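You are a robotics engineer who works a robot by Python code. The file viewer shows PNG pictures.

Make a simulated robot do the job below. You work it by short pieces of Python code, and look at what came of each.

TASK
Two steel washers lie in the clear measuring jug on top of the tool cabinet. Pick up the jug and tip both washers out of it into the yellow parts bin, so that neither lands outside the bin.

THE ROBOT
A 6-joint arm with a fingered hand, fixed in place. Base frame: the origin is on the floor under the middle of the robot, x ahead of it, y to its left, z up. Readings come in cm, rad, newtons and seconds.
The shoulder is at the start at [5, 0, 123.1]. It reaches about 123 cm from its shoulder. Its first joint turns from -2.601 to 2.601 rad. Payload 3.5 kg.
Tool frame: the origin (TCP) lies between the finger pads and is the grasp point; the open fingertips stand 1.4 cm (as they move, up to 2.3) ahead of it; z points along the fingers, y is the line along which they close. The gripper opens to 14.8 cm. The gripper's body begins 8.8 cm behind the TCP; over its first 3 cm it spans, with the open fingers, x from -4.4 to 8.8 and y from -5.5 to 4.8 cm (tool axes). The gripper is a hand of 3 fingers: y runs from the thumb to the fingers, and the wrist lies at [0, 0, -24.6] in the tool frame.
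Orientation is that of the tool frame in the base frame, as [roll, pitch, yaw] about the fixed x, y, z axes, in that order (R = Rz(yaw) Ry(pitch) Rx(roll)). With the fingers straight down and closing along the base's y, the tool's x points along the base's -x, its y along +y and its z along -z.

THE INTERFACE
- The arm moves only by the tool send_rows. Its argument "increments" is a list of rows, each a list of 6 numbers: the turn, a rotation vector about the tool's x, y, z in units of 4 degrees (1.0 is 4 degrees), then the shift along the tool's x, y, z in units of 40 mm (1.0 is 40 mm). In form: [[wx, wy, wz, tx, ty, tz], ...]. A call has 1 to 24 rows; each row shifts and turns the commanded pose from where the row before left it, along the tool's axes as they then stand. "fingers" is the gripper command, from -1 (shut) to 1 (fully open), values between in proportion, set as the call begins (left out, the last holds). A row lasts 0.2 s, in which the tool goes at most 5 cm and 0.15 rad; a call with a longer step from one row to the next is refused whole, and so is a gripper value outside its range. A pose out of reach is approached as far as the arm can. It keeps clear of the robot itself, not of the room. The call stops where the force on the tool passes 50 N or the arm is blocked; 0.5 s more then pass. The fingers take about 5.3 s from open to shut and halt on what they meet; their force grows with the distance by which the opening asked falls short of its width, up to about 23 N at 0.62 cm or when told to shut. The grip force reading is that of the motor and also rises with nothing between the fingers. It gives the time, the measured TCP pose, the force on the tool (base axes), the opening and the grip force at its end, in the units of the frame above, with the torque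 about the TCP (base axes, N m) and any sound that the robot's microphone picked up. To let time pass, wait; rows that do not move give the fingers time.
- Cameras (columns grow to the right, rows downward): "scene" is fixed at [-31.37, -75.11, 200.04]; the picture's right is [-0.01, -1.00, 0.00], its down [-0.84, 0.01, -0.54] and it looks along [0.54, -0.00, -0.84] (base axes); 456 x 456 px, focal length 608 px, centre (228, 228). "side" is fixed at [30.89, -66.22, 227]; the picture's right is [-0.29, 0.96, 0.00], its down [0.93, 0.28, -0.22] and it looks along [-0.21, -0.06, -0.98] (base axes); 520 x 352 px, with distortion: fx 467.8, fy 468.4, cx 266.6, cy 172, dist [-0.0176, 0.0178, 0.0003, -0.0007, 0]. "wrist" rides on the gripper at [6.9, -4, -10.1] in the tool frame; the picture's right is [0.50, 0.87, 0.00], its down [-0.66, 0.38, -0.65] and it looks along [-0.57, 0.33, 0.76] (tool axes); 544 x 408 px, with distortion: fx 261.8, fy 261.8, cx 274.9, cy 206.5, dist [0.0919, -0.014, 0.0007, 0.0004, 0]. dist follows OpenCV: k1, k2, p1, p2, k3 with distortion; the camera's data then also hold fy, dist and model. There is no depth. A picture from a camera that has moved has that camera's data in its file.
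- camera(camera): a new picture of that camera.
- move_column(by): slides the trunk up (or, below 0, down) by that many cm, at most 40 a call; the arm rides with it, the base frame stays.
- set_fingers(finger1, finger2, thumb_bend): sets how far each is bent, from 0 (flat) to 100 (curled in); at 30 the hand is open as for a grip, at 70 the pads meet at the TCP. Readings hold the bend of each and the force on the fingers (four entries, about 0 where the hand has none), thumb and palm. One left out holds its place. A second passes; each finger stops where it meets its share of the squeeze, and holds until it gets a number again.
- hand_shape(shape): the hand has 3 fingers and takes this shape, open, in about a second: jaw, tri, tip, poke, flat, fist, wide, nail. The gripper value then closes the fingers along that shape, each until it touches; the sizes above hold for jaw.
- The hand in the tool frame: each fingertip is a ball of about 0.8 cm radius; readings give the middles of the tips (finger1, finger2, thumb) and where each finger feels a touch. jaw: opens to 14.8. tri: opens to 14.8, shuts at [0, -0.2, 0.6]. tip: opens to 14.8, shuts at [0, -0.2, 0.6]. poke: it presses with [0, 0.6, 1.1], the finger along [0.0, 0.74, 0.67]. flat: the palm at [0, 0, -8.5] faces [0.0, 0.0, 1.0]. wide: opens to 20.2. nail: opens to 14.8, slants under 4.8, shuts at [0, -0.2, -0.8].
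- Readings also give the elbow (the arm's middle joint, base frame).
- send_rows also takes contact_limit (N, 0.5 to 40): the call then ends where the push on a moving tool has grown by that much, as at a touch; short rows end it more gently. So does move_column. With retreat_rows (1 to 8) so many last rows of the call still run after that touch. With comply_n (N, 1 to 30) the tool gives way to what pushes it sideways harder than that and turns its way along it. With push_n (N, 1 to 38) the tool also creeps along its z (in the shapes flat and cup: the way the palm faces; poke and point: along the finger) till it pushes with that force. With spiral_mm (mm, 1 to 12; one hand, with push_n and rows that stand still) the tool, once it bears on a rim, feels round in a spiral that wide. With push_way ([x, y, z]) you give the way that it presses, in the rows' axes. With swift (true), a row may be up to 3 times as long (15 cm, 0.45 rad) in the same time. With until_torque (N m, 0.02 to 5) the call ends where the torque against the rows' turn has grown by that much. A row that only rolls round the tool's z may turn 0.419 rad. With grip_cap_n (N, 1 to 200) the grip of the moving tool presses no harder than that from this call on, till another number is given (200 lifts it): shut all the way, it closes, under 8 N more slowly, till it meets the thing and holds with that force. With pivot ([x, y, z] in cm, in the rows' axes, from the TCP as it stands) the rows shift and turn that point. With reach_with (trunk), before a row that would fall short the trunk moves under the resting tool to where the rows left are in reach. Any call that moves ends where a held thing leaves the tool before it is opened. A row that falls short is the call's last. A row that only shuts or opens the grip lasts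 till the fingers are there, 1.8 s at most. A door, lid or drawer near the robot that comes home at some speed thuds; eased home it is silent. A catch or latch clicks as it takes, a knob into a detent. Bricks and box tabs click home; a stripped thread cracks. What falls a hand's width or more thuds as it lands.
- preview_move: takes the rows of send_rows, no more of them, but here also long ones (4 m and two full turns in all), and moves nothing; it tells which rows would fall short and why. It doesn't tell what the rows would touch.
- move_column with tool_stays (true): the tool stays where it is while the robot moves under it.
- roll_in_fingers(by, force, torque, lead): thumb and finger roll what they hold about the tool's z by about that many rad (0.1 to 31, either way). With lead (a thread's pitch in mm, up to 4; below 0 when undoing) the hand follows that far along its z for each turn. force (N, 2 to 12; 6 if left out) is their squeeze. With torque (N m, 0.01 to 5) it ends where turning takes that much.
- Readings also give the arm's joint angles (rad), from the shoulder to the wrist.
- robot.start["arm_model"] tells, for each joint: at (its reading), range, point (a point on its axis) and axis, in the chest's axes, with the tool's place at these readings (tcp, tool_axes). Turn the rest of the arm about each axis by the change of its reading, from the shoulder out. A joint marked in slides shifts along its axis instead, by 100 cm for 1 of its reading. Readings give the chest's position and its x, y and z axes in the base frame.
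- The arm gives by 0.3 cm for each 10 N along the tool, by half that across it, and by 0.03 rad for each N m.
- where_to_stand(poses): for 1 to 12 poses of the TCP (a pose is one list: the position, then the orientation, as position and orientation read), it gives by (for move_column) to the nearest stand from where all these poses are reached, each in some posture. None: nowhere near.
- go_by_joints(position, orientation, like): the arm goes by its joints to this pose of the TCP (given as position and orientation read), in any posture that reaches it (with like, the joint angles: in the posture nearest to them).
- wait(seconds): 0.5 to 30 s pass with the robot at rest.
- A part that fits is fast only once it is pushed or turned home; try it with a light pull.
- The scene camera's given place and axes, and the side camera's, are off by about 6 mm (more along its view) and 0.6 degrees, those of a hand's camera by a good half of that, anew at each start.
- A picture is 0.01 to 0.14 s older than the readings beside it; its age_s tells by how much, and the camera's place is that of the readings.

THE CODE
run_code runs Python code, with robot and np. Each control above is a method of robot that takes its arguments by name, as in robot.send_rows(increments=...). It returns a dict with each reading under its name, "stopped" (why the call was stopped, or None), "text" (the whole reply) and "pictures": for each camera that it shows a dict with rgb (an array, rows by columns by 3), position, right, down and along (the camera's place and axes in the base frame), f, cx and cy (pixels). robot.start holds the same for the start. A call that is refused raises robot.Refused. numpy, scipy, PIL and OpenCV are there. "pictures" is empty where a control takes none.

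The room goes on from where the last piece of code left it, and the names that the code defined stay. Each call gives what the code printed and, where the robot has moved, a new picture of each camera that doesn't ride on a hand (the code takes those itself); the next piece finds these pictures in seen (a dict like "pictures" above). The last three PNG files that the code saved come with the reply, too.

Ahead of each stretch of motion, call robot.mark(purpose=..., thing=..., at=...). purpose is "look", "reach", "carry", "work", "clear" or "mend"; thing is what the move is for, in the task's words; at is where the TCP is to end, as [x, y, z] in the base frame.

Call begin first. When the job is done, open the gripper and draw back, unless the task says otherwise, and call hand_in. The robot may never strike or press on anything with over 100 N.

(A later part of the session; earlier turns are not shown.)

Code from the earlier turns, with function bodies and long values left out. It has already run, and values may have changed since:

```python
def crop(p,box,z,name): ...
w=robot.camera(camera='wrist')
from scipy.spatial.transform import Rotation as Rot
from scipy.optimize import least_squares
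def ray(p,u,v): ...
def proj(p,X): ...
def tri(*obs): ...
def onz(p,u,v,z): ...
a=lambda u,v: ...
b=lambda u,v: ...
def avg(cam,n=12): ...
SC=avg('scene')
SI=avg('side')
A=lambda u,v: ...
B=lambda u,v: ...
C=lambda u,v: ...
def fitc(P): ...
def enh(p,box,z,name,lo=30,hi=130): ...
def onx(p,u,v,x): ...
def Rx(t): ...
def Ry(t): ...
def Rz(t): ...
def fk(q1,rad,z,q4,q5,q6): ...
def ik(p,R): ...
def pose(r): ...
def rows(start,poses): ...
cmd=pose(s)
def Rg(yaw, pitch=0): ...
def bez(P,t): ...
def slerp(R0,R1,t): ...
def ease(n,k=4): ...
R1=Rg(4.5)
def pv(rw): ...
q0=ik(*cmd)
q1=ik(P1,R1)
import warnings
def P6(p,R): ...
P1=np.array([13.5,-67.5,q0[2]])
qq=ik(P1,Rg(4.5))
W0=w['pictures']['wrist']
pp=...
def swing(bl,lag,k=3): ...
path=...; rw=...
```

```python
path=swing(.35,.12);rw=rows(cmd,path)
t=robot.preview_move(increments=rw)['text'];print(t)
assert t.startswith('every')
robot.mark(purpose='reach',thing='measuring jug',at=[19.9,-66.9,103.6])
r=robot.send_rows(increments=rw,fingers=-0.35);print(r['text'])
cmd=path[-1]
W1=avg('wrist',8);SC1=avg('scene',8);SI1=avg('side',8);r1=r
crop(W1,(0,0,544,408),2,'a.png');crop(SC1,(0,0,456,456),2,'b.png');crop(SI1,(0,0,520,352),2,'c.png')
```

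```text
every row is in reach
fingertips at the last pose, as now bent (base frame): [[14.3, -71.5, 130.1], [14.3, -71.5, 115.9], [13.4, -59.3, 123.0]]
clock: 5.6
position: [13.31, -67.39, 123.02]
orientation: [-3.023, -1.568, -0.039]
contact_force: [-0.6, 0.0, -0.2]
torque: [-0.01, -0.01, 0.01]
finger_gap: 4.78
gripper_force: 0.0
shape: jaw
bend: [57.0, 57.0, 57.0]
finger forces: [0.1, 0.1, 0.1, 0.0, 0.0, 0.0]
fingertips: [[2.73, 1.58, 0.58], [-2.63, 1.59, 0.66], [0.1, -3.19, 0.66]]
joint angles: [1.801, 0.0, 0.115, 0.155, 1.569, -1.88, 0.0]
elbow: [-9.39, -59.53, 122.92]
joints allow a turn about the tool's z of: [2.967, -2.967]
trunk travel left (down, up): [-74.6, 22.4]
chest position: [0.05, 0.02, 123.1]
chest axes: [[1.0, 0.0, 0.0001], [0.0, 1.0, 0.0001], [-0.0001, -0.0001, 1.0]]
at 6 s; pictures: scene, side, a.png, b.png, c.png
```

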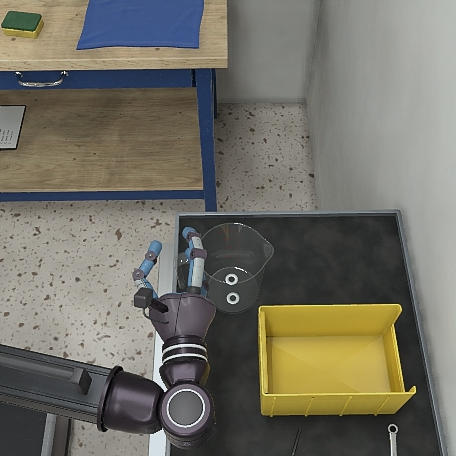

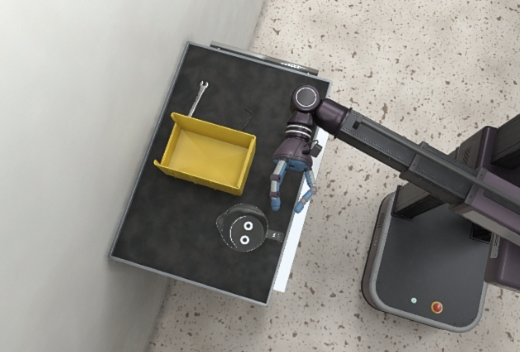

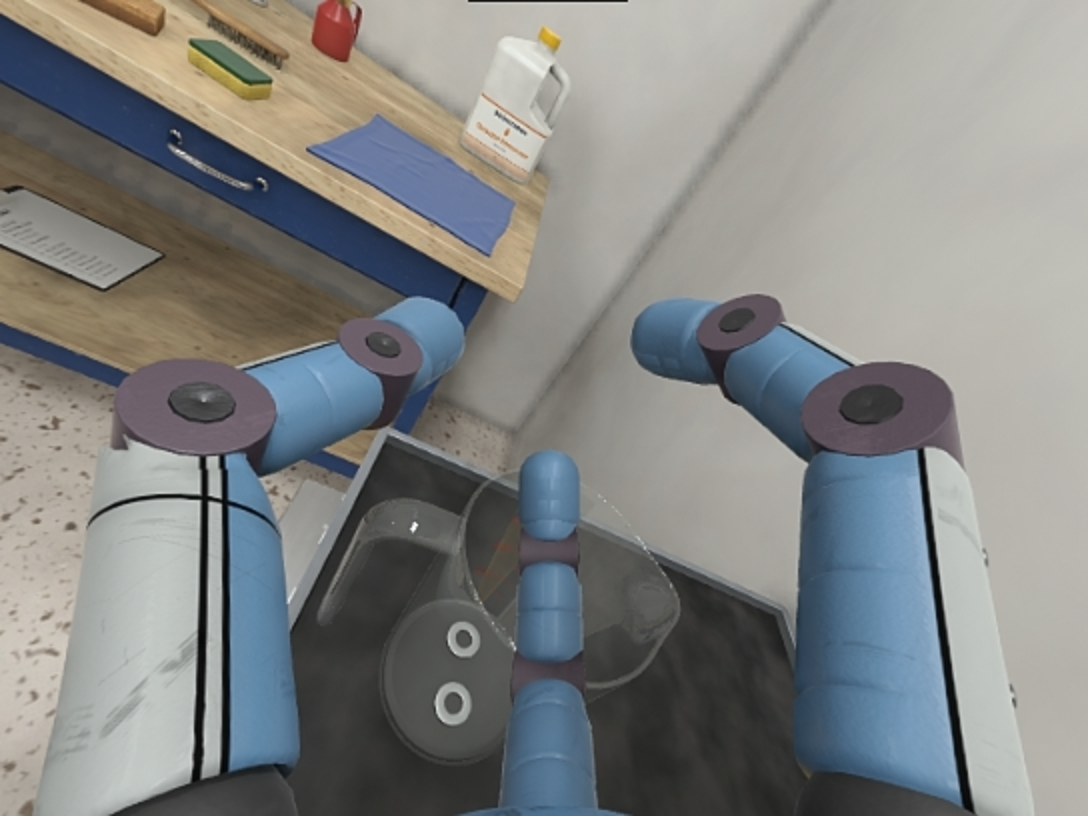

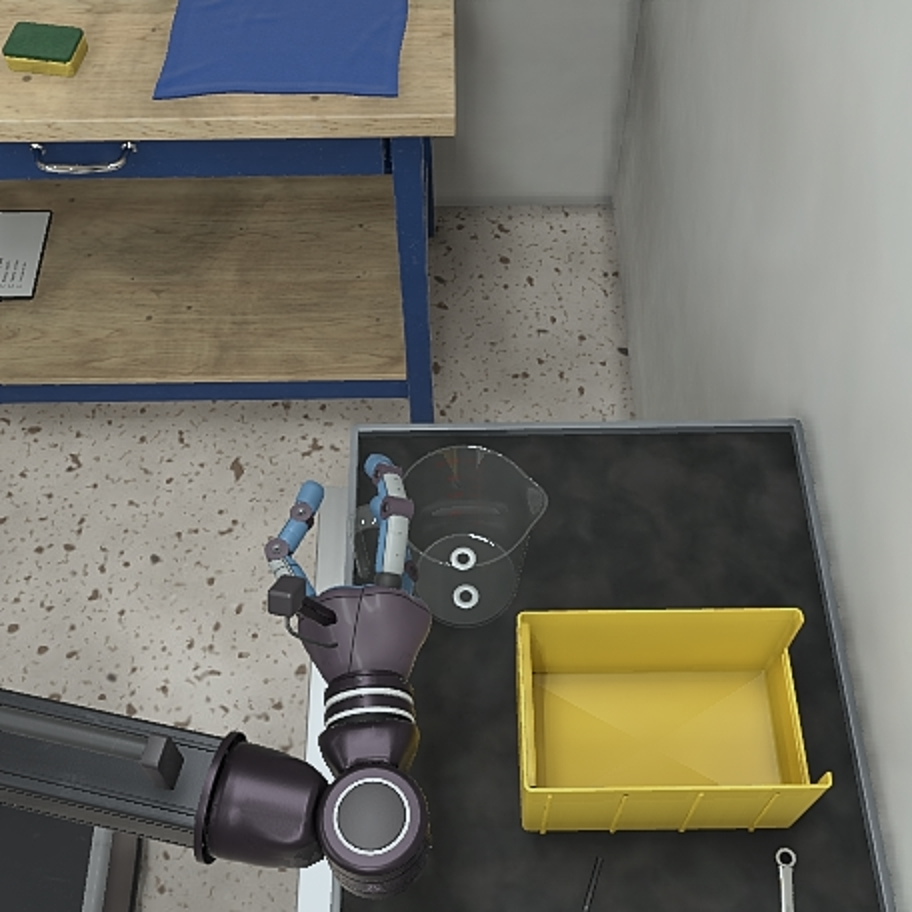

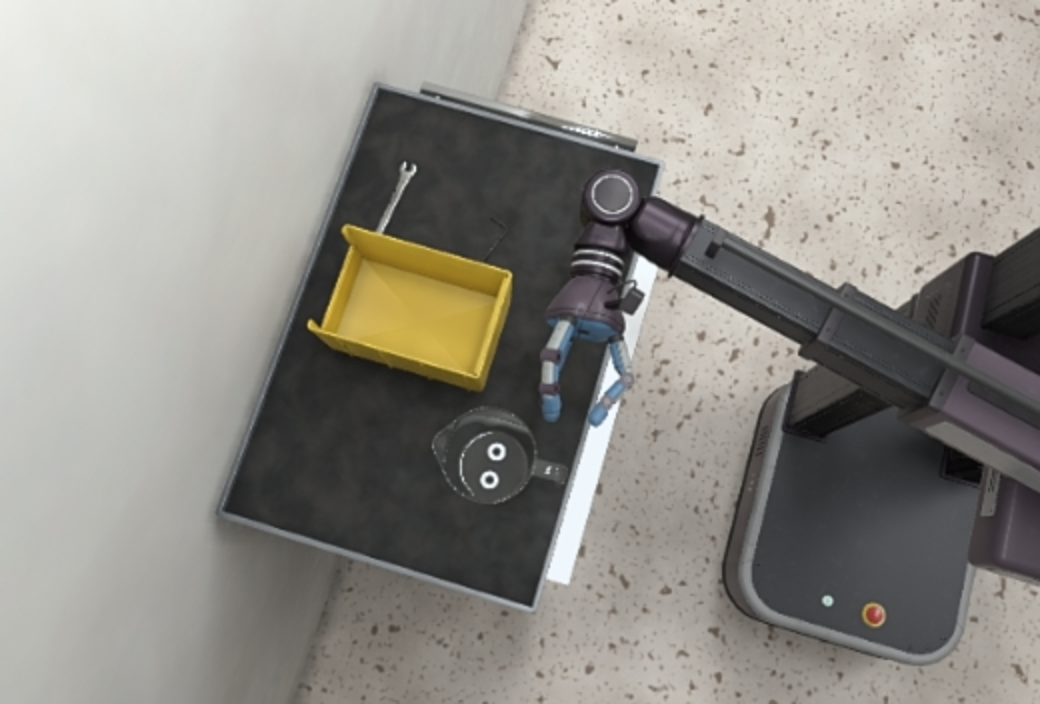

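```python
enh(W1,(140,205,350,395),5,'a.png',30,190);crop(SC1,(120,215,240,456),4,'b.png');crop(SI1,(255,75,355,225),7,'c.png')
```

```text
at 6 s; pictures: a.png, b.png, c.png
```

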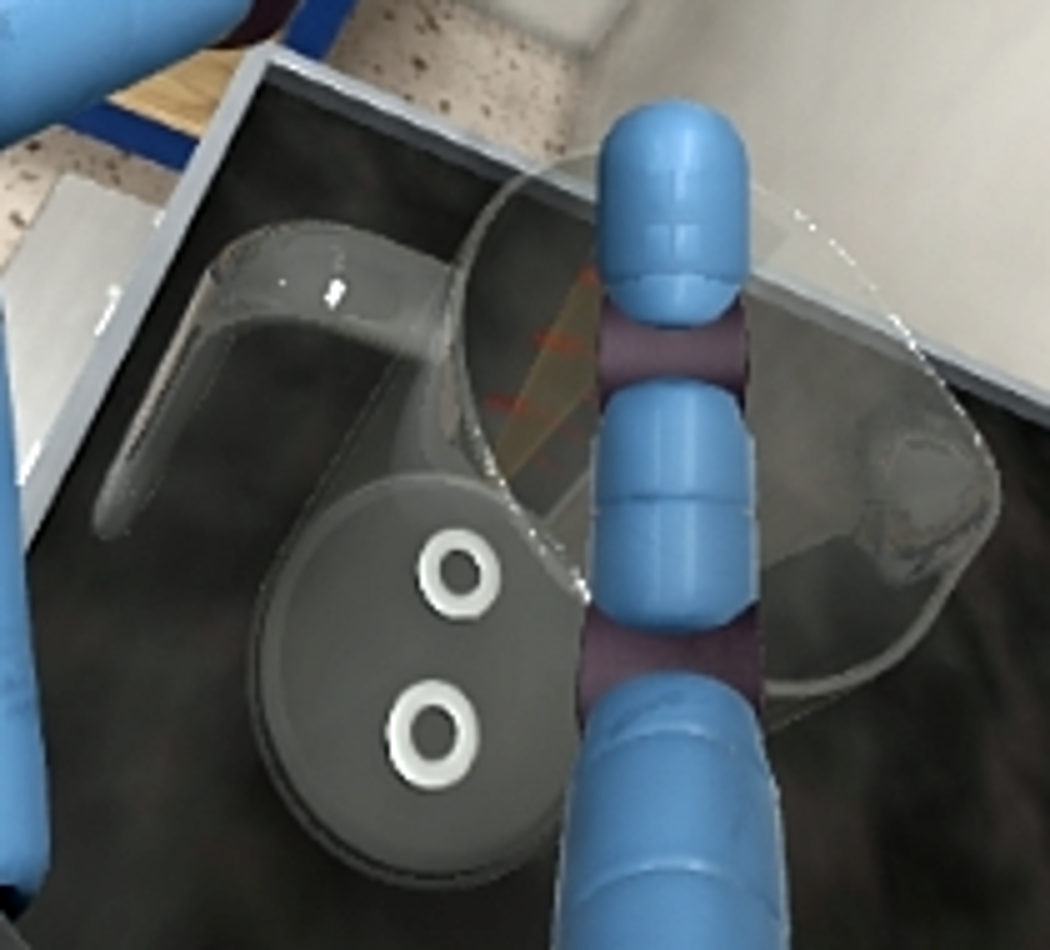

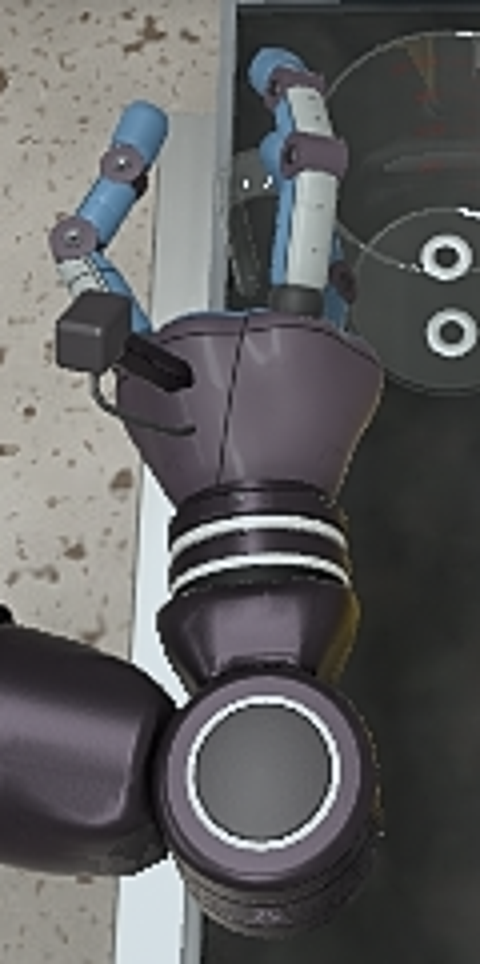

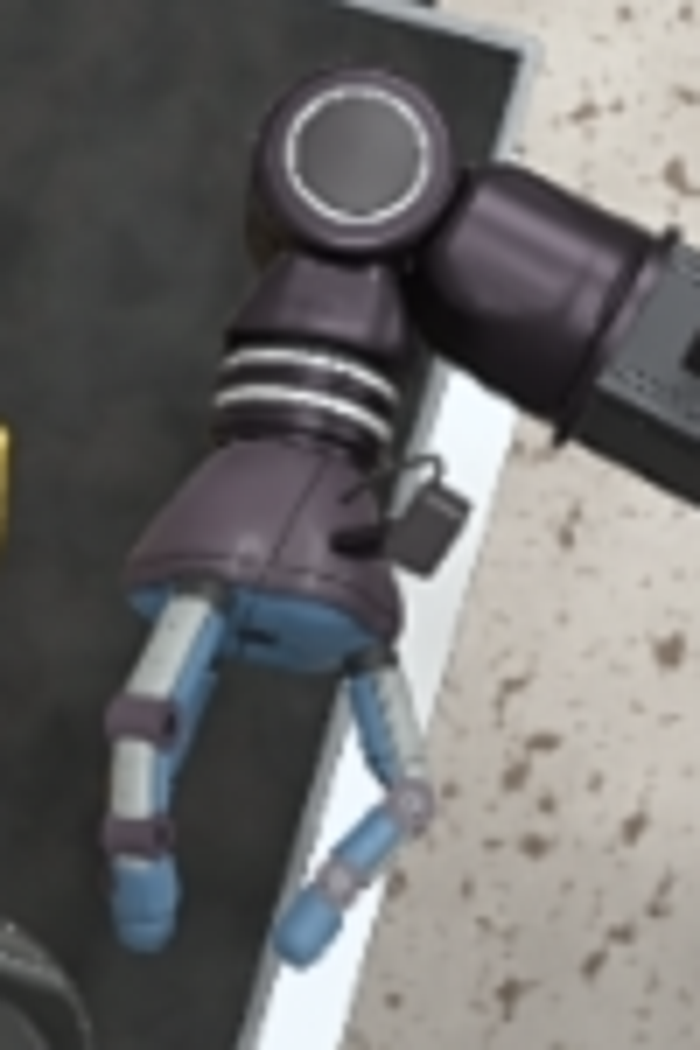

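```python
# observations: (camera key, picture, u, v)
wa=lambda u,v:('w',W1,140+u/5,205+v/5)
wf=lambda u,v:('w',W1,u/2,v/2)
w0=lambda u,v:('w',W0,u/2,v/2)
sb=lambda u,v:('sc',SC,120+u/4,215+v/4)
ic=lambda u,v:('si',SI,255+u/7,75+v/7)
S=lambda o:('sc',*o);I=lambda o:('si',*o)
p1,Rr1=pose(r1);ft=[p1+Rr1@np.array(x) for x in r1['fingertips']]
known=[(ft[0],[sb(273,71),ic(146,920),wf(672,338)]),(ft[2],[sb(145,124),ic(300,942),wf(423,335)]),(ft[1],[wa(674,172)])]
free={'w1':[S(a(501,555)),I(b(447,538)),wa(460,574)],'w2':[S(a(511,687)),I(b(480,412)),wa(433,734)],
'spout':[S(a(797,352)),I(b(192,375)),wa(998,500)],
'cabn':[('sc',SC,176.3,212.5),I(C(534,611)),wa(265,42)],'cabf':[('sc',SC,400.5,210.3),I(C(218,516)),wf(785,607)],
'b1':[S(A(100,133)),I(B(625,712))],'b2':[S(A(120,573)),I(B(720,398))],'b3':[S(A(795,123)),I(B(118,565))],'b4':[S(A(872,566)),I(B(228,257))],
'cl1':[('sc',SC,77,49),wf(306,149),w0(374,432)],'cl2':[('sc',SC,198.5,47.5),wf(490,255)],
'cap':[sb(264,772),ic(358,155)],'th1':[sb(72,237),ic(410,803),wf(202,401)],'th2':[sb(122,162),ic(340,878),wf(382,344)]}
def adj(p,d):
    M=np.c_[p['right'],p['down'],p['along']];M2=M@Rot.from_rotvec(d[3:]).as_matrix()
    q=dict(p);q['position']=p['position']+M@d[:3];q['right'],q['down'],q['along']=M2.T;return q
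def BA():
    names=list(free);X0=np.array([tri(*[o[1:] for o in free[n]])[0] for n in names])
    sig=np.r_[[.4,.4,.7,.007,.007,.007]*2,[.22,.22,.4,.004,.004,.004]]
    def f(x):
        D=dict(sc=x[:6],si=x[6:12],w=x[12:18]);res=[x[:18]/sig]
        for X,obs in known:
            for k,p,u,v in obs:res.append((proj(adj(p,D[k]),X)[0]-[u,v])/(2 if k=='w' else .7))
        for X,n in zip(x[18:].reshape(-1,3),names):
            for k,p,u,v in free[n]:res.append((proj(adj(p,D[k]),X)[0]-[u,v])/(.3 if n in('w1','w2') else .7))
        return np.concatenate(res)
    o=least_squares(f,np.r_[np.zeros(18),X0.ravel()],loss='soft_l1');x=o.x
    print('cost',o.cost,'max',np.abs(o.fun).max(),x[:18]/sig)
    PX=dict(zip(names,x[18:].reshape(-1,3)))
    for n in names:print(n,PX[n])
    return dict(sc=x[:6],si=x[6:12],w=x[12:18]),PX
D,PX=BA()
print('wrist centre',p1-24.6*Rr1[:,2],'knuckles',Rr1.T@(PX['th1']-p1),Rr1.T@(PX['th2']-p1))
fx=lambda o:(adj(o[1],D[o[0]]),o[2],o[3])
T=lambda *obs:tri(*[fx(o) for o in obs])
print('root+x',T(S(a(268,362)),I(b(640,520)),wa(452,268)))
print('root-x',T(S(a(275,442)),I(b(660,443)),wa(425,358)))
print('tip',T(S(a(153,615)),wa(110,525)))
for z in (109.5,110):
  print(z,fitc([onz(*fx(S(a(*q))),z) for q in [(265,370),(300,255),(400,180),(520,162),(630,192),(303,487),(355,537),(430,570),(560,578),(650,540)]]),
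  fitc([onz(*fx(I(b(*q))),z) for q in [(365,230),(420,213),(552,247),(630,325),(657,412),(640,510),(590,580),(510,633),(470,642),(330,607)]]),
  fitc([onz(*fx(wa(*q)),z) for q in [(460,280),(520,180),(590,150),(800,213),(490,465),(580,585),(790,688)]]))
for q in [(800,480),(783,556),(720,455),(700,535)]:print(onz(*fx(I(b(*q))),108))
```

```text
cost 19.792430865957904 max 4.646195172877543 [-0.53  0.63 -0.31 -0.81 -0.91  0.42 -0.09 -1.7   0.28  0.49  0.17  0.38
  0.79 -1.8   0.59  0.58 -1.11 -0.81]
w1 [ 21.71 -75.24  96.48]
w2 [ 17.76 -75.43  96.47]
spout [ 20.1  -82.56 110.  ]
cabn [ 36.73 -64.27  96.95]
cabf [  37.21 -109.79   96.47]
b1 [ 10.43 -79.78 108.49]
b2 [ -4.17 -79.9  108.58]
b3 [  10.57 -102.7   108.49]
b4 [  -4.15 -102.73  108.56]
cl1 [ 94.75 -34.79  88.84]
cl2 [ 93.6  -67.29  89.83]
cap [-11.17 -69.46 126.74]
th1 [  8.48 -62.01 124.14]
th2 [ 11.48 -63.43 123.94]
wrist centre [-11.21 -69.35 123.09] knuckles [ 1.11 -5.75 -4.39] [ 0.92 -4.09 -1.52]
root+x (array([ 20.53, -69.47, 109.29]), [0.05, 0.04, 0.03])
root-x (array([ 18.36, -69.55, 109.18]), [0.17, 0.06, 0.13])
tip (array([ 18.52, -66.05,  99.52]), [0.04, 0.04])
109.5 (array([ 20.23, -75.33,   5.94]), np.float64(0.06113162741595257)) (array([ 19.64, -75.42,   5.95]), np.float64(0.08938313834707134)) (array([ 20.53, -75.74,   6.06]), np.float64(0.059304072162764676))
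110 (array([ 19.94, -75.33,   5.91]), np.float64(0.060794206061472345)) (array([ 19.69, -75.38,   5.92]), np.float64(0.08900264846612327)) (array([ 20.12, -75.46,   5.91]), np.float64(0.05786902419143658))
[ 18.07 -65.46 108.  ]
[ 20.24 -65.33 108.  ]
[ 18.04 -67.82 108.  ]
[ 20.35 -67.72 108.  ]
at 6 s; pictures: none, as the robot has not moved
```

```python
robot.mark(purpose='reach',thing='measuring jug',at=[18.7,-66.3,103.9])
r=robot.move_column(by=-19.1);print(r['text']);r2=r
cmd=(cmd[0]+[0,0,-19.1],cmd[1])
W2=avg('wrist',8);SC2=avg('scene',8);SI2=avg('side',8)
crop(W2,(0,0,544,408),2,'a.png');crop(W2,(170,50,420,270),4,'b.png');crop(SI2,(205,160,315,270),8,'c.png')
```

```text
clock: 8.2
position: [13.09, -67.29, 104.09]
orientation: [3.017, -1.569, 0.202]
contact_force: [0.7, 0.7, -0.4]
torque: [-0.02, 0.01, 0.01]
finger_gap: 4.78
gripper_force: 0.0
shape: jaw
bend: [57.0, 57.0, 57.0]
finger forces: [0.0, 0.0, 0.0, 0.1, 0.0, 0.1]
fingertips: [[2.73, 1.58, 0.58], [-2.63, 1.59, 0.66], [0.1, -3.19, 0.66]]
joint angles: [1.803, 0.0, 0.115, 0.155, 1.569, -1.88, 0.0]
elbow: [-8.97, -59.66, 104.16]
trunk travel left (down, up): [-55.5, 41.5]
chest position: [0.0, 0.01, 103.92]
chest axes: [[1.0, 0.0, 0.0001], [0.0, 1.0, 0.0001], [-0.0001, -0.0001, 1.0]]
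at 8 s; pictures: scene, side, a.png, b.png, c.png
```

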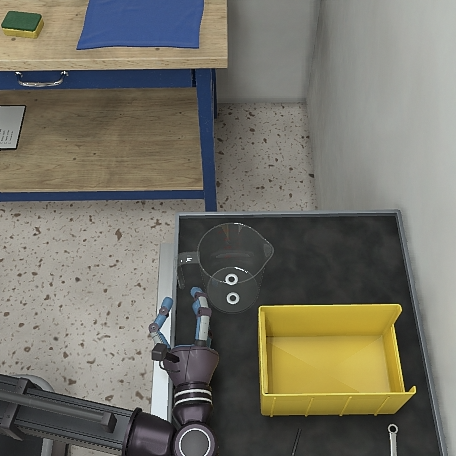

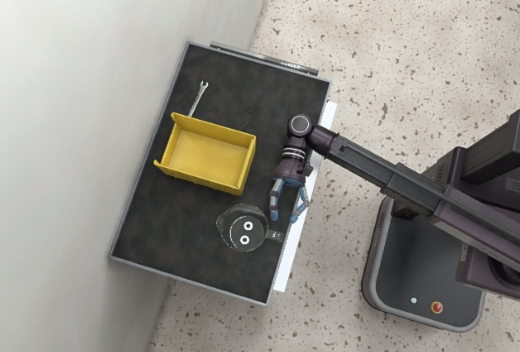

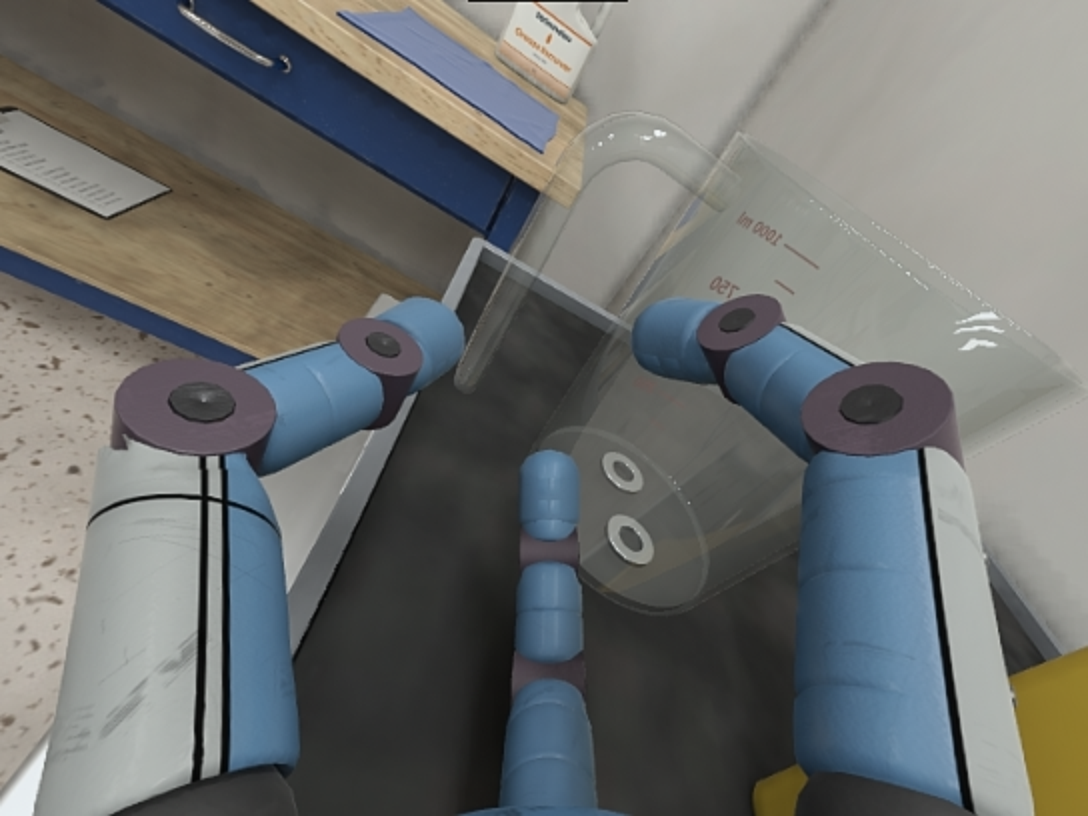

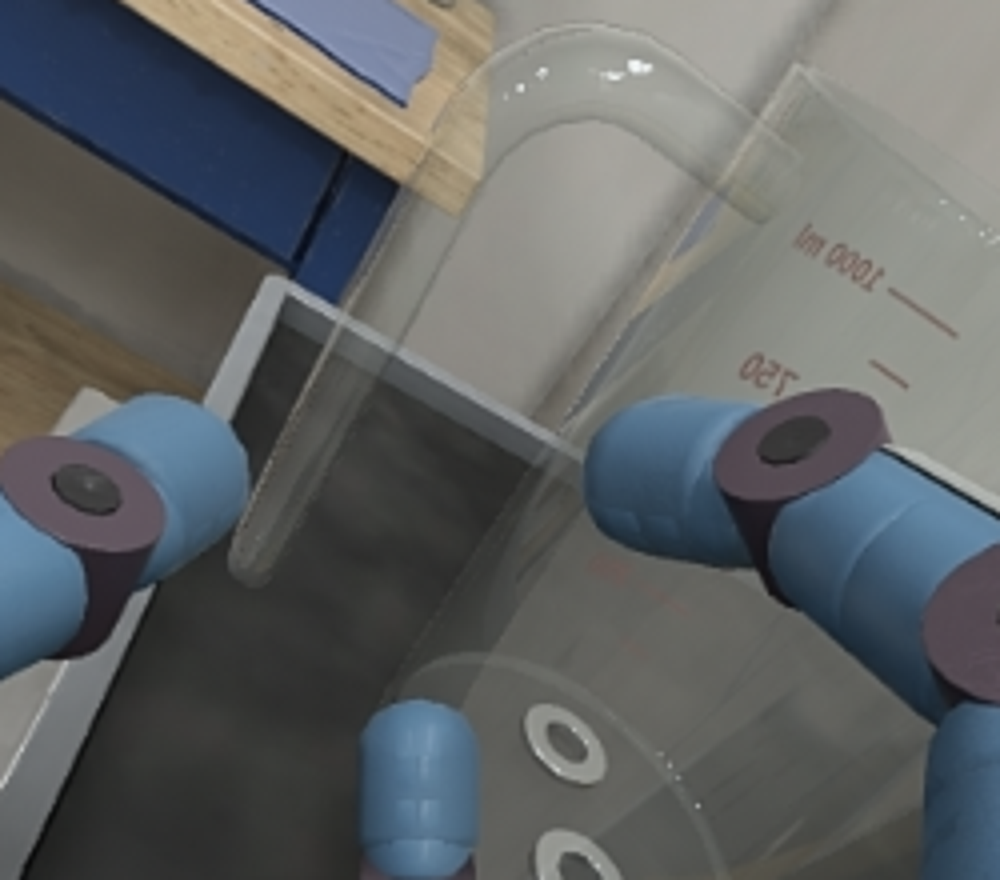

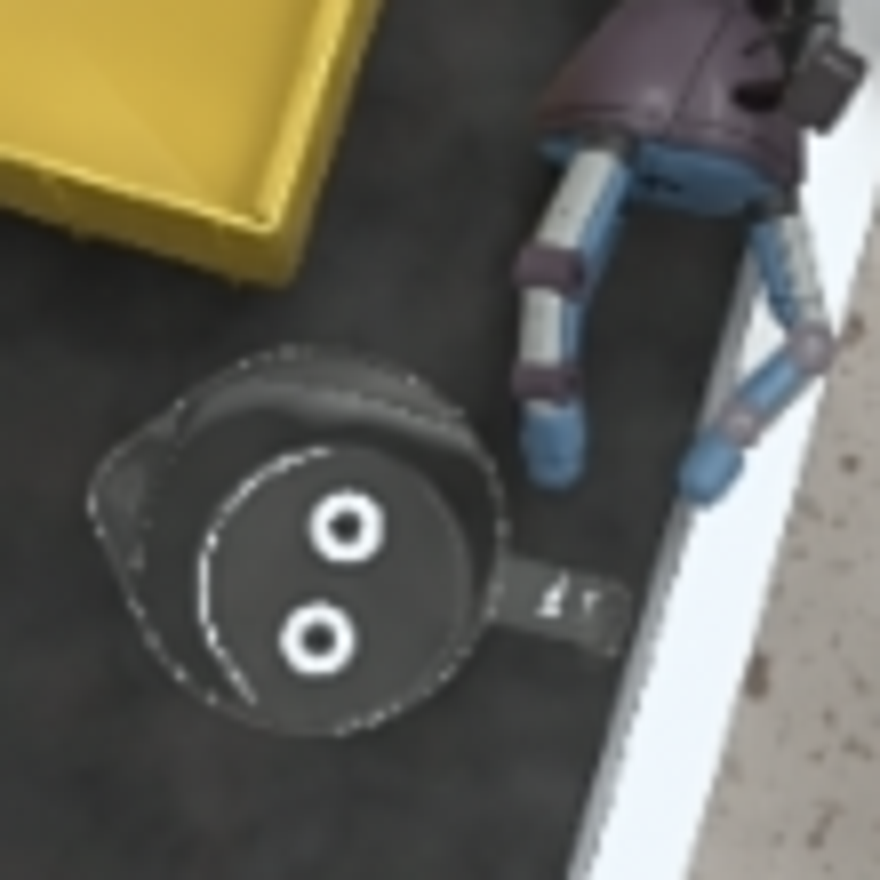

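```python
w2b=lambda u,v:('w',W2,170+u/4,50+v/4);w2f=lambda u,v:('w',W2,u/2,v/2);i2=lambda u,v:('si',SI,205+u/8,160+v/8)
p2,Rr2=pose(r2);ft2=[p2+Rr2@np.array(x) for x in r2['fingertips']]
known+= [(ft2[0],[i2(555,463),('sc',SC,195.3,291.5)]),(ft2[2],[i2(705,480),('sc',SC,168,301.5)])]
free['w1'].append(w2f(623,472));free['w2'].append(w2f(631,540));free['cabn'].append(w2b(272,273))
free['cl1'].append(w2f(337,13));free['cl2'].append(w2f(542,154))
free['tip']=[S(a(153,615)),wa(110,525),w2b(250,570)]
D,PX=BA()
print(Rr2)
def onplane(o,P,n):
    c,d=ray(*fx(o));return c+d*((P-c)@n)/(d@n)
ra=T(S(a(268,362)),I(b(640,520)),wa(452,268))[0];rb=T(S(a(275,442)),I(b(660,443)),wa(425,358))[0]
print(ra,rb)
for z in (110,110.3):
  print(z,fitc([onz(*fx(S(a(*q))),z) for q in [(265,370),(300,255),(400,180),(520,162),(630,192),(303,487),(355,537),(430,570),(560,578),(650,540)]]),
  fitc([onz(*fx(I(b(*q))),z) for q in [(365,230),(420,213),(552,247),(630,325),(657,412),(640,510),(590,580),(510,633),(470,642),(330,607)]]),
  fitc([onz(*fx(wa(*q)),z) for q in [(460,280),(520,180),(590,150),(800,213),(490,465),(580,585),(790,688)]]))
for q in [(800,480),(783,556),(720,455),(700,535)]:print(onz(*fx(I(b(*q))),108))
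Pm=(ra+rb)/2;n=Rg(4.0)[:,2]
print('outer');[print(onplane(w2b(*q),Pm,n)) for q in [(230,560),(270,445),(335,310),(400,190),(450,105),(500,50),(570,22),(650,35),(750,110)]]
print('inner');[print(onplane(w2b(*q),Pm,n)) for q in [(250,587),(272,565),(325,460),(395,345),(460,222),(500,160),(550,125),(600,118),(660,145),(720,190)]]
print('wall');[print(onplane(w2b(*q),Pm,n)) for q in [(795,65),(620,325),(420,635)]]
```

```text
cost 30.129827497317656 max 4.3919677576608205 [-0.47  0.96 -0.43 -0.72 -1.01  0.62 -0.2  -1.3   0.26  0.89  0.37  0.41
  0.65 -1.74  0.19  0.66 -0.95 -1.39]
w1 [ 21.49 -75.16  96.76]
w2 [ 17.53 -75.35  96.8 ]
spout [ 19.94 -82.48 110.15]
cabn [ 36.58 -64.16  96.95]
cabf [  36.95 -109.6    96.73]
b1 [ 10.25 -79.7  108.67]
b2 [ -4.33 -79.82 108.8 ]
b3 [  10.37 -102.59  108.64]
b4 [  -4.33 -102.59  108.74]
cl1 [ 94.34 -34.87  89.29]
cl2 [ 93.89 -67.31  89.61]
cap [-11.31 -69.41 126.86]
th1 [  8.34 -61.96 124.21]
th2 [ 11.35 -63.37 124.  ]
tip [ 18.39 -66.07  99.63]
[[ 0.    0.08  1.  ]
 [ 0.   -1.    0.08]
 [ 1.    0.   -0.  ]]
[ 20.35 -69.41 109.45] [ 18.18 -69.5  109.34]
110 (array([ 19.86, -75.27,   5.91]), np.float64(0.06277674410727752)) (array([ 19.49, -75.32,   5.92]), np.float64(0.08862847397155349)) (array([ 20.07, -75.47,   5.94]), np.float64(0.05730272650113477))
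110.3 (array([ 19.69, -75.27,   5.89]), np.float64(0.06256769096009851)) (array([ 19.51, -75.3 ,   5.91]), np.float64(0.08840109495594195)) (array([ 19.82, -75.3 ,   5.85]), np.float64(0.05645289804165454))
[ 17.87 -65.4  108.  ]
[ 20.04 -65.27 108.  ]
[ 17.84 -67.76 108.  ]
[ 20.15 -67.66 108.  ]
outer
[ 19.01 -65.77  99.15]
[ 18.98 -65.38 101.78]
[ 18.97 -65.25 104.49]
[ 18.97 -65.25 106.55]
[ 18.98 -65.3  107.85]
[ 18.99 -65.54 108.74]
[ 19.04 -66.15 109.45]
[ 19.11 -67.13 109.84]
[ 19.23 -68.86 109.81]
inner
[ 19.05 -66.35  98.75]
[ 19.06 -66.49  99.44]
[ 19.05 -66.32 101.99]
[ 19.05 -66.33 104.46]
[ 19.04 -66.23 106.61]
[ 19.05 -66.27 107.61]
[ 19.07 -66.62 108.33]
[ 19.11 -67.16 108.74]
[ 19.17 -68.09 108.88]
[ 19.25 -69.2  108.83]
wall
[ 19.24 -68.99 110.49]
[ 19.25 -69.21 106.53]
[ 19.29 -69.74  99.36]
at 8 s; pictures: none, as the robot has not moved
```

```python
known=[(ft[0],[sb(273,71),ic(146,895),wf(672,338)]),(ft[2],[sb(145,124),ic(300,942),wf(423,335)]),(ft[1],[wa(674,172),ic(146,922),sb(281,157)]),
(ft2[0],[('sc',SC,195.3,291.5)]),(ft2[1],[i2(555,463)]),(ft2[2],[i2(705,480),('sc',SC,168,301.5)])]
D,PX=BA()
for X,obs in known:
    for k,p,u,v in obs:print(k,proj(adj(p,D[k]),X)[0]-[u,v])
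ra=T(S(a(268,362)),I(b(640,520)),wa(452,268))[0];rb=T(S(a(275,442)),I(b(660,443)),wa(425,358))[0]
print(ra,rb)
for q in [(800,480),(783,556),(720,455),(700,535)]:print(onz(*fx(I(b(*q))),108))
Pm=(ra+rb)/2
print('outer');[print(onplane(w2b(*q),Pm,n)) for q in [(230,560),(270,445),(335,310),(400,190),(450,105),(650,35)]]
print('inner');[print(onplane(w2b(*q),Pm,n)) for q in [(250,587),(272,565),(325,460),(395,345),(460,222),(500,160),(550,125),(660,145)]]
print('wall');[print(onplane(w2b(*q),Pm,n)) for q in [(795,65),(620,325),(420,635)]]
```

```text
cost 25.374810544206248 max 3.212556609414362 [-0.46  0.6  -0.38 -0.82 -1.02  0.48 -0.2  -0.32  0.24  1.19  0.31  0.31
  0.62 -1.8   0.44  0.83 -1.02 -1.5 ]
w1 [ 21.6  -75.17  96.71]
w2 [ 17.64 -75.37  96.75]
spout [ 20.06 -82.5  110.1 ]
cabn [ 36.69 -64.16  96.9 ]
cabf [  37.1  -109.61   96.68]
b1 [ 10.39 -79.72 108.58]
b2 [ -4.21 -79.85 108.71]
b3 [  10.53 -102.63  108.57]
b4 [  -4.19 -102.65  108.67]
cl1 [ 94.27 -34.86  89.31]
cl2 [ 93.91 -67.26  89.62]
cap [-11.18 -69.42 126.75]
th1 [  8.49 -61.94 124.08]
th2 [ 11.5  -63.38 123.91]
tip [ 18.49 -66.08  99.57]
sc [-0.18  1.07]
si [0.71 0.11]
w [-0.82  1.98]
sc [ 0.53 -0.73]
si [-0.75  0.09]
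w [5.89 0.07]
w [ 1.91 -1.58]
si [0.09 0.35]
sc [ 0.11 -2.25]
sc [-0.78  1.77]
si [ 0.67 -0.55]
si [-0.12 -0.2 ]
sc [-0.16  0.25]
[ 20.49 -69.41 109.36] [ 18.32 -69.5  109.26]
[ 18.01 -65.4  108.  ]
[ 20.18 -65.26 108.  ]
[ 17.98 -67.76 108.  ]
[ 20.29 -67.66 108.  ]
outer
[ 19.14 -65.78  99.07]
[ 19.12 -65.39 101.7 ]
[ 19.11 -65.26 104.42]
[ 19.11 -65.26 106.5 ]
[ 19.11 -65.31 107.8 ]
[ 19.24 -67.14 109.79]
inner
[ 19.19 -66.36  98.67]
[ 19.2  -66.5   99.36]
[ 19.18 -66.33 101.92]
[ 19.18 -66.34 104.4 ]
[ 19.18 -66.24 106.55]
[ 19.18 -66.28 107.56]
[ 19.2  -66.63 108.28]
[ 19.31 -68.1  108.82]
wall
[ 19.37 -69.01 110.44]
[ 19.39 -69.23 106.47]
[ 19.42 -69.76  99.28]
at 8 s; pictures: none, as the robot has not moved
```

```python
G=np.array([18.6,-66.28,p2[2]])
st=(p2,Rg(4.5))
path=[(bez([p2,G-3.2*Rg(4.5)[:,2],G],t),Rg(4.5)) for t in ease(8,3)]
rw=rows(st,path);pv(rw)
robot.mark(purpose='reach',thing='measuring jug',at=[float(x) for x in G])
r=robot.send_rows(increments=rw,fingers=-0.49);print(r['text']);r3=r
W3=avg('wrist',8);SC3=avg('scene',8);SI3=avg('side',8)
crop(W3,(0,0,544,408),2,'a.png');crop(SC3,(140,210,280,350),7,'b.png');crop(SI3,(205,160,315,270),8,'c.png')
```

```text
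every row is in reach
fingertips at the last pose, as now bent (base frame): [[19.5, -67.8, 106.6], [19.5, -67.8, 101.2], [19.1, -63.0, 104.0]]
clock: 10.3
position: [18.79, -66.34, 104.02]
orientation: [2.723, -1.571, 0.496]
contact_force: [-0.4, -0.1, 0.3]
torque: [-0.01, -0.02, 0.05]
finger_gap: 3.81
gripper_force: 0.1
shape: jaw
bend: [60.0, 60.0, 60.0]
finger forces: [0.0, 0.0, 0.0, 0.0, 0.0, 0.0]
fingertips: [[2.24, 1.26, 0.55], [-2.31, 1.38, 0.54], [0.07, -2.73, 0.57]]
joint angles: [1.728, 0.0, 0.105, 0.145, 1.569, -1.805, -0.002]
elbow: [-4.27, -58.51, 104.26]
joints allow a turn about the tool's z of: [2.967, -2.967]
trunk travel left (down, up): [-55.5, 41.5]
chest position: [0.0, 0.01, 103.94]
chest axes: [[1.0, 0.0, 0.0001], [0.0, 1.0, 0.0001], [-0.0001, -0.0001, 1.0]]
at 10 s; pictures: scene, side, a.png, b.png, c.png
```

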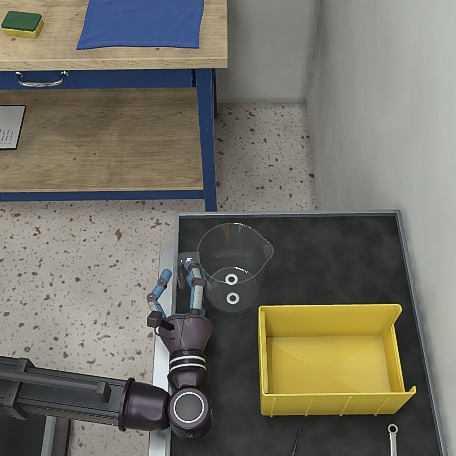

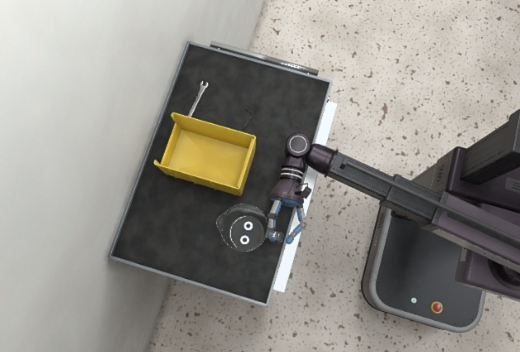

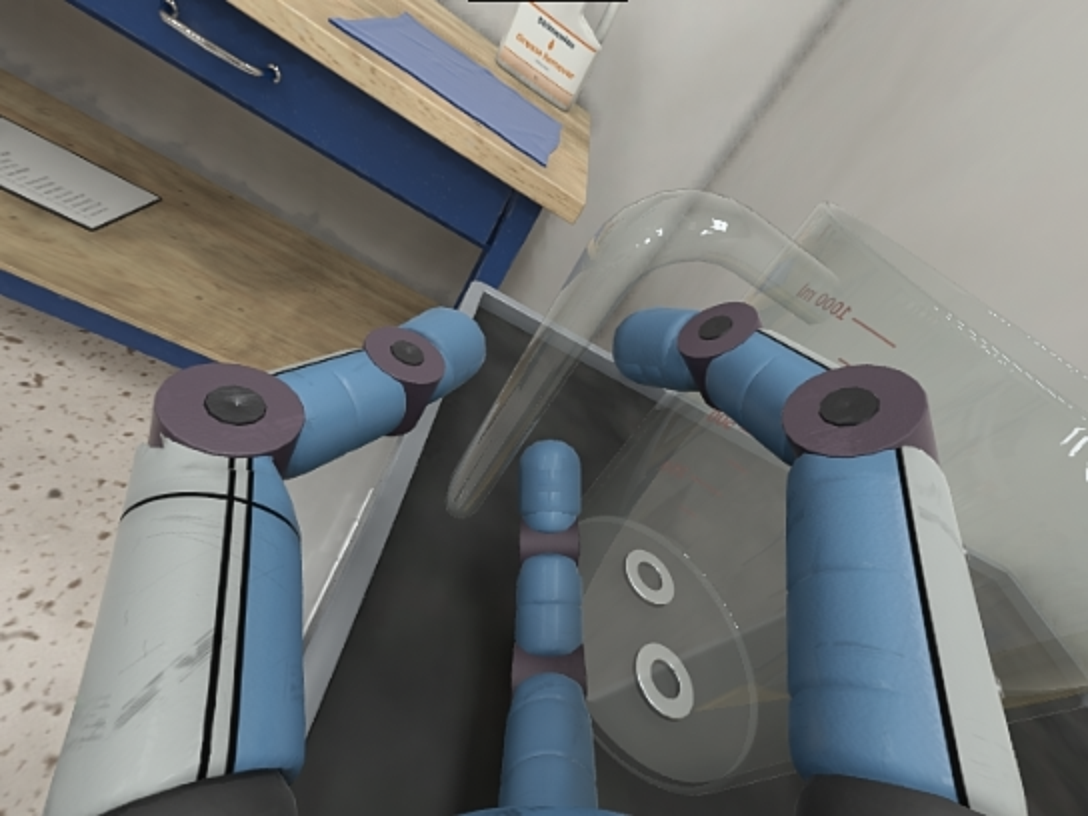

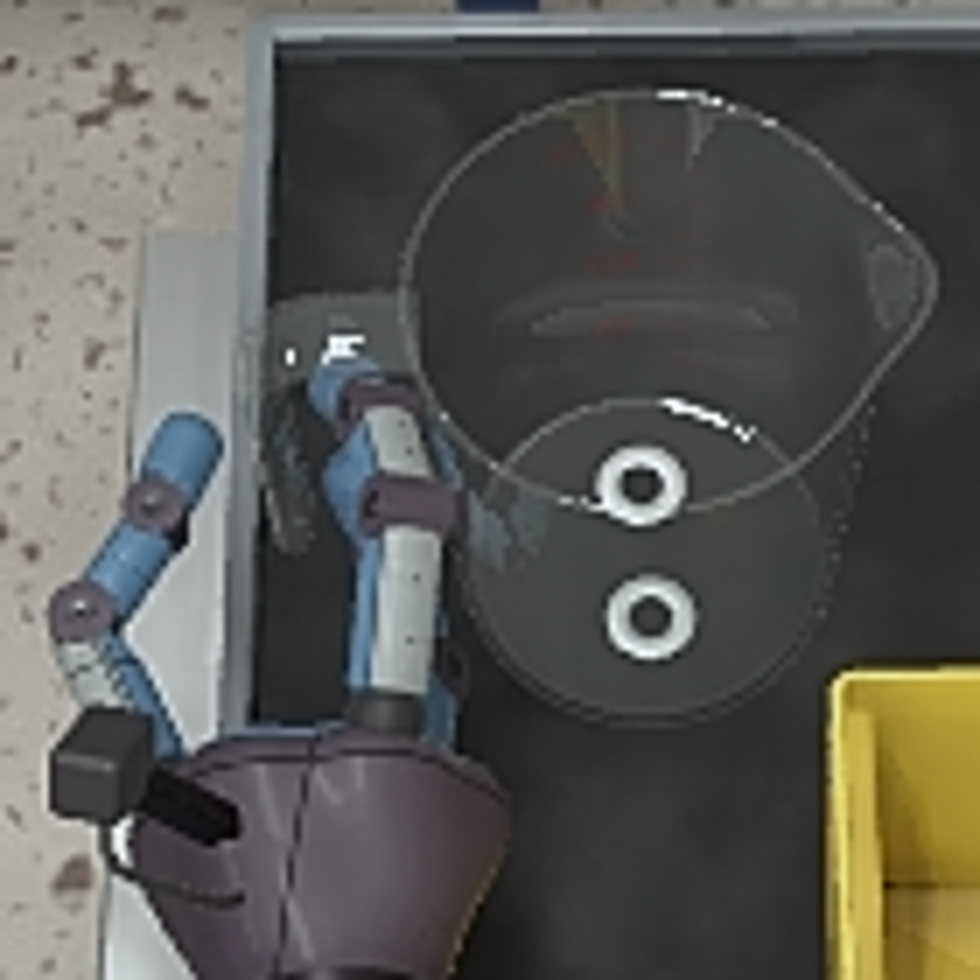

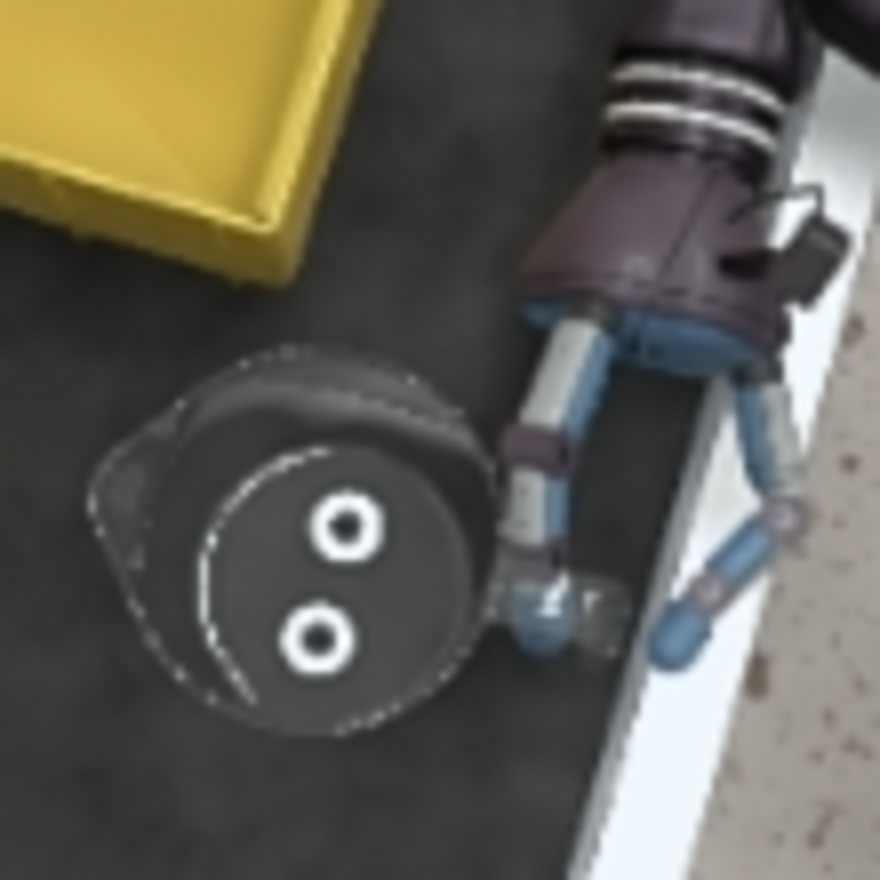

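```python
w3f=lambda u,v:('w',W3,u/2,v/2)
p3,Rr3=pose(r3);ft3=[p3+Rr3@np.array(x) for x in r3['fingertips']]
known+=[(ft3[1],[i2(543,630)]),(ft3[2],[i2(672,648),('sc',SC,140+190/7,210+443/7)])]
free['w1'].append(w3f(650,577));free['w2'].append(w3f(664,681));free['cabn'].append(w3f(472,281));free['tip'].append(w3f(459,505))
D,PX=BA()
tl=lambda X:Rr3.T@(X-p3)
ra=T(S(a(268,362)),I(b(640,520)),wa(452,268))[0];rb=T(S(a(275,442)),I(b(660,443)),wa(425,358))[0];Pm=(ra+rb)/2
print('root',tl(ra),tl(rb),'tip',tl(PX['tip']),'spout',tl(PX['spout']),'wash',tl((PX['w1']+PX['w2'])/2))
for q in [(800,480),(783,556),(720,455),(700,535)]:print(tl(onz(*fx(I(b(*q))),108)))
for q in [(480,425),(530,340),(580,260),(530,438),(580,357),(620,295)]:print(q,tl(onplane(w3f(*q),Pm,n)))
```

```text
cost 41.753053571851 max 5.85908867397734 [-0.08  0.54 -0.43 -0.84 -1.25  0.46 -0.24 -0.58  0.26  1.02  0.31  0.04
  1.04 -1.61  0.27  1.29 -1.78 -0.89]
w1 [ 21.66 -75.13  96.6 ]
w2 [ 17.7  -75.34  96.57]
spout [ 20.06 -82.49 110.07]
cabn [ 36.74 -64.06  96.84]
cabf [  37.22 -109.62   96.51]
b1 [ 10.43 -79.72 108.5 ]
b2 [ -4.19 -79.86 108.61]
b3 [  10.6  -102.66  108.43]
b4 [  -4.13 -102.7   108.51]
cl1 [ 93.79 -34.9   89.75]
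cl2 [ 93.74 -67.1   89.78]
cap [-11.17 -69.45 126.71]
th1 [  8.5  -61.96 124.07]
th2 [ 11.5  -63.41 123.92]
tip [ 18.57 -65.99  99.51]
root [5.31 3.18 1.48] [ 5.2   3.1  -0.69] tip [-4.51 -0.37 -0.19] spout [ 6.06 16.2   0.02] wash [-7.43  8.94  0.2 ]
[ 3.98 -1.02 -0.68]
[ 3.98 -0.99  1.49]
[ 3.98  1.33 -0.89]
[3.98 1.41 1.42]
(480, 425) [-1.87 -1.05  0.42]
(530, 340) [ 1.12 -1.17  0.42]
(580, 260) [ 3.33 -1.2   0.43]
(530, 438) [-1.61  0.31  0.41]
(580, 357) [1.31 0.08 0.42]
(620, 295) [ 3.1  -0.03  0.42]
at 10 s; pictures: none, as the robot has not moved
```

```python
robot.mark(purpose='reach',thing='measuring jug',at=[18.65,-66.3,104.0])
r=robot.send_rows(increments=[[0,0,0,0,-0.005,-0.02]]*2+[[0]*6]*8,fingers=-1);print(r['text']);r4=r
W4=avg('wrist',8);SC4=avg('scene',8);SI4=avg('side',8)
crop(W4,(0,0,544,408),2,'a.png');crop(SC4,(140,210,280,350),7,'b.png');crop(SI4,(205,160,315,270),8,'c.png')
```

```text
clock: 14.0
position: [18.63, -66.4, 103.98]
orientation: [2.678, -1.569, 0.542]
contact_force: [-0.4, -0.3, -0.2]
mean force: [0.67, 0.1, 0.05]
torque: [-0.02, -0.05, 0.02]
finger_gap: 0.98
gripper_force: 23.1
shape: jaw
bend: [71.0, 71.0, 65.0]
finger forces: [0.0, 0.0, 0.1, 0.0, 22.1, 0.0]
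fingertips: [[0.47, 0.41, 0.42], [-0.47, 0.44, 0.52], [0.02, -1.44, 0.43]]
touch: [-, -, [-0.01, -1.11, 0.47]]
joint angles: [1.73, 0.0, 0.106, 0.145, 1.569, -1.808, -0.002]
elbow: [-4.24, -58.43, 104.06]
joints allow a turn about the tool's z of: [2.967, -2.967]
trunk travel left (down, up): [-55.5, 41.5]
chest position: [0.0, 0.02, 103.94]
chest axes: [[1.0, 0.0, 0.0], [0.0, 1.0, 0.0], [0.0, 0.0, 1.0]]
at 14 s; pictures: scene, side, a.png, b.png, c.png
```

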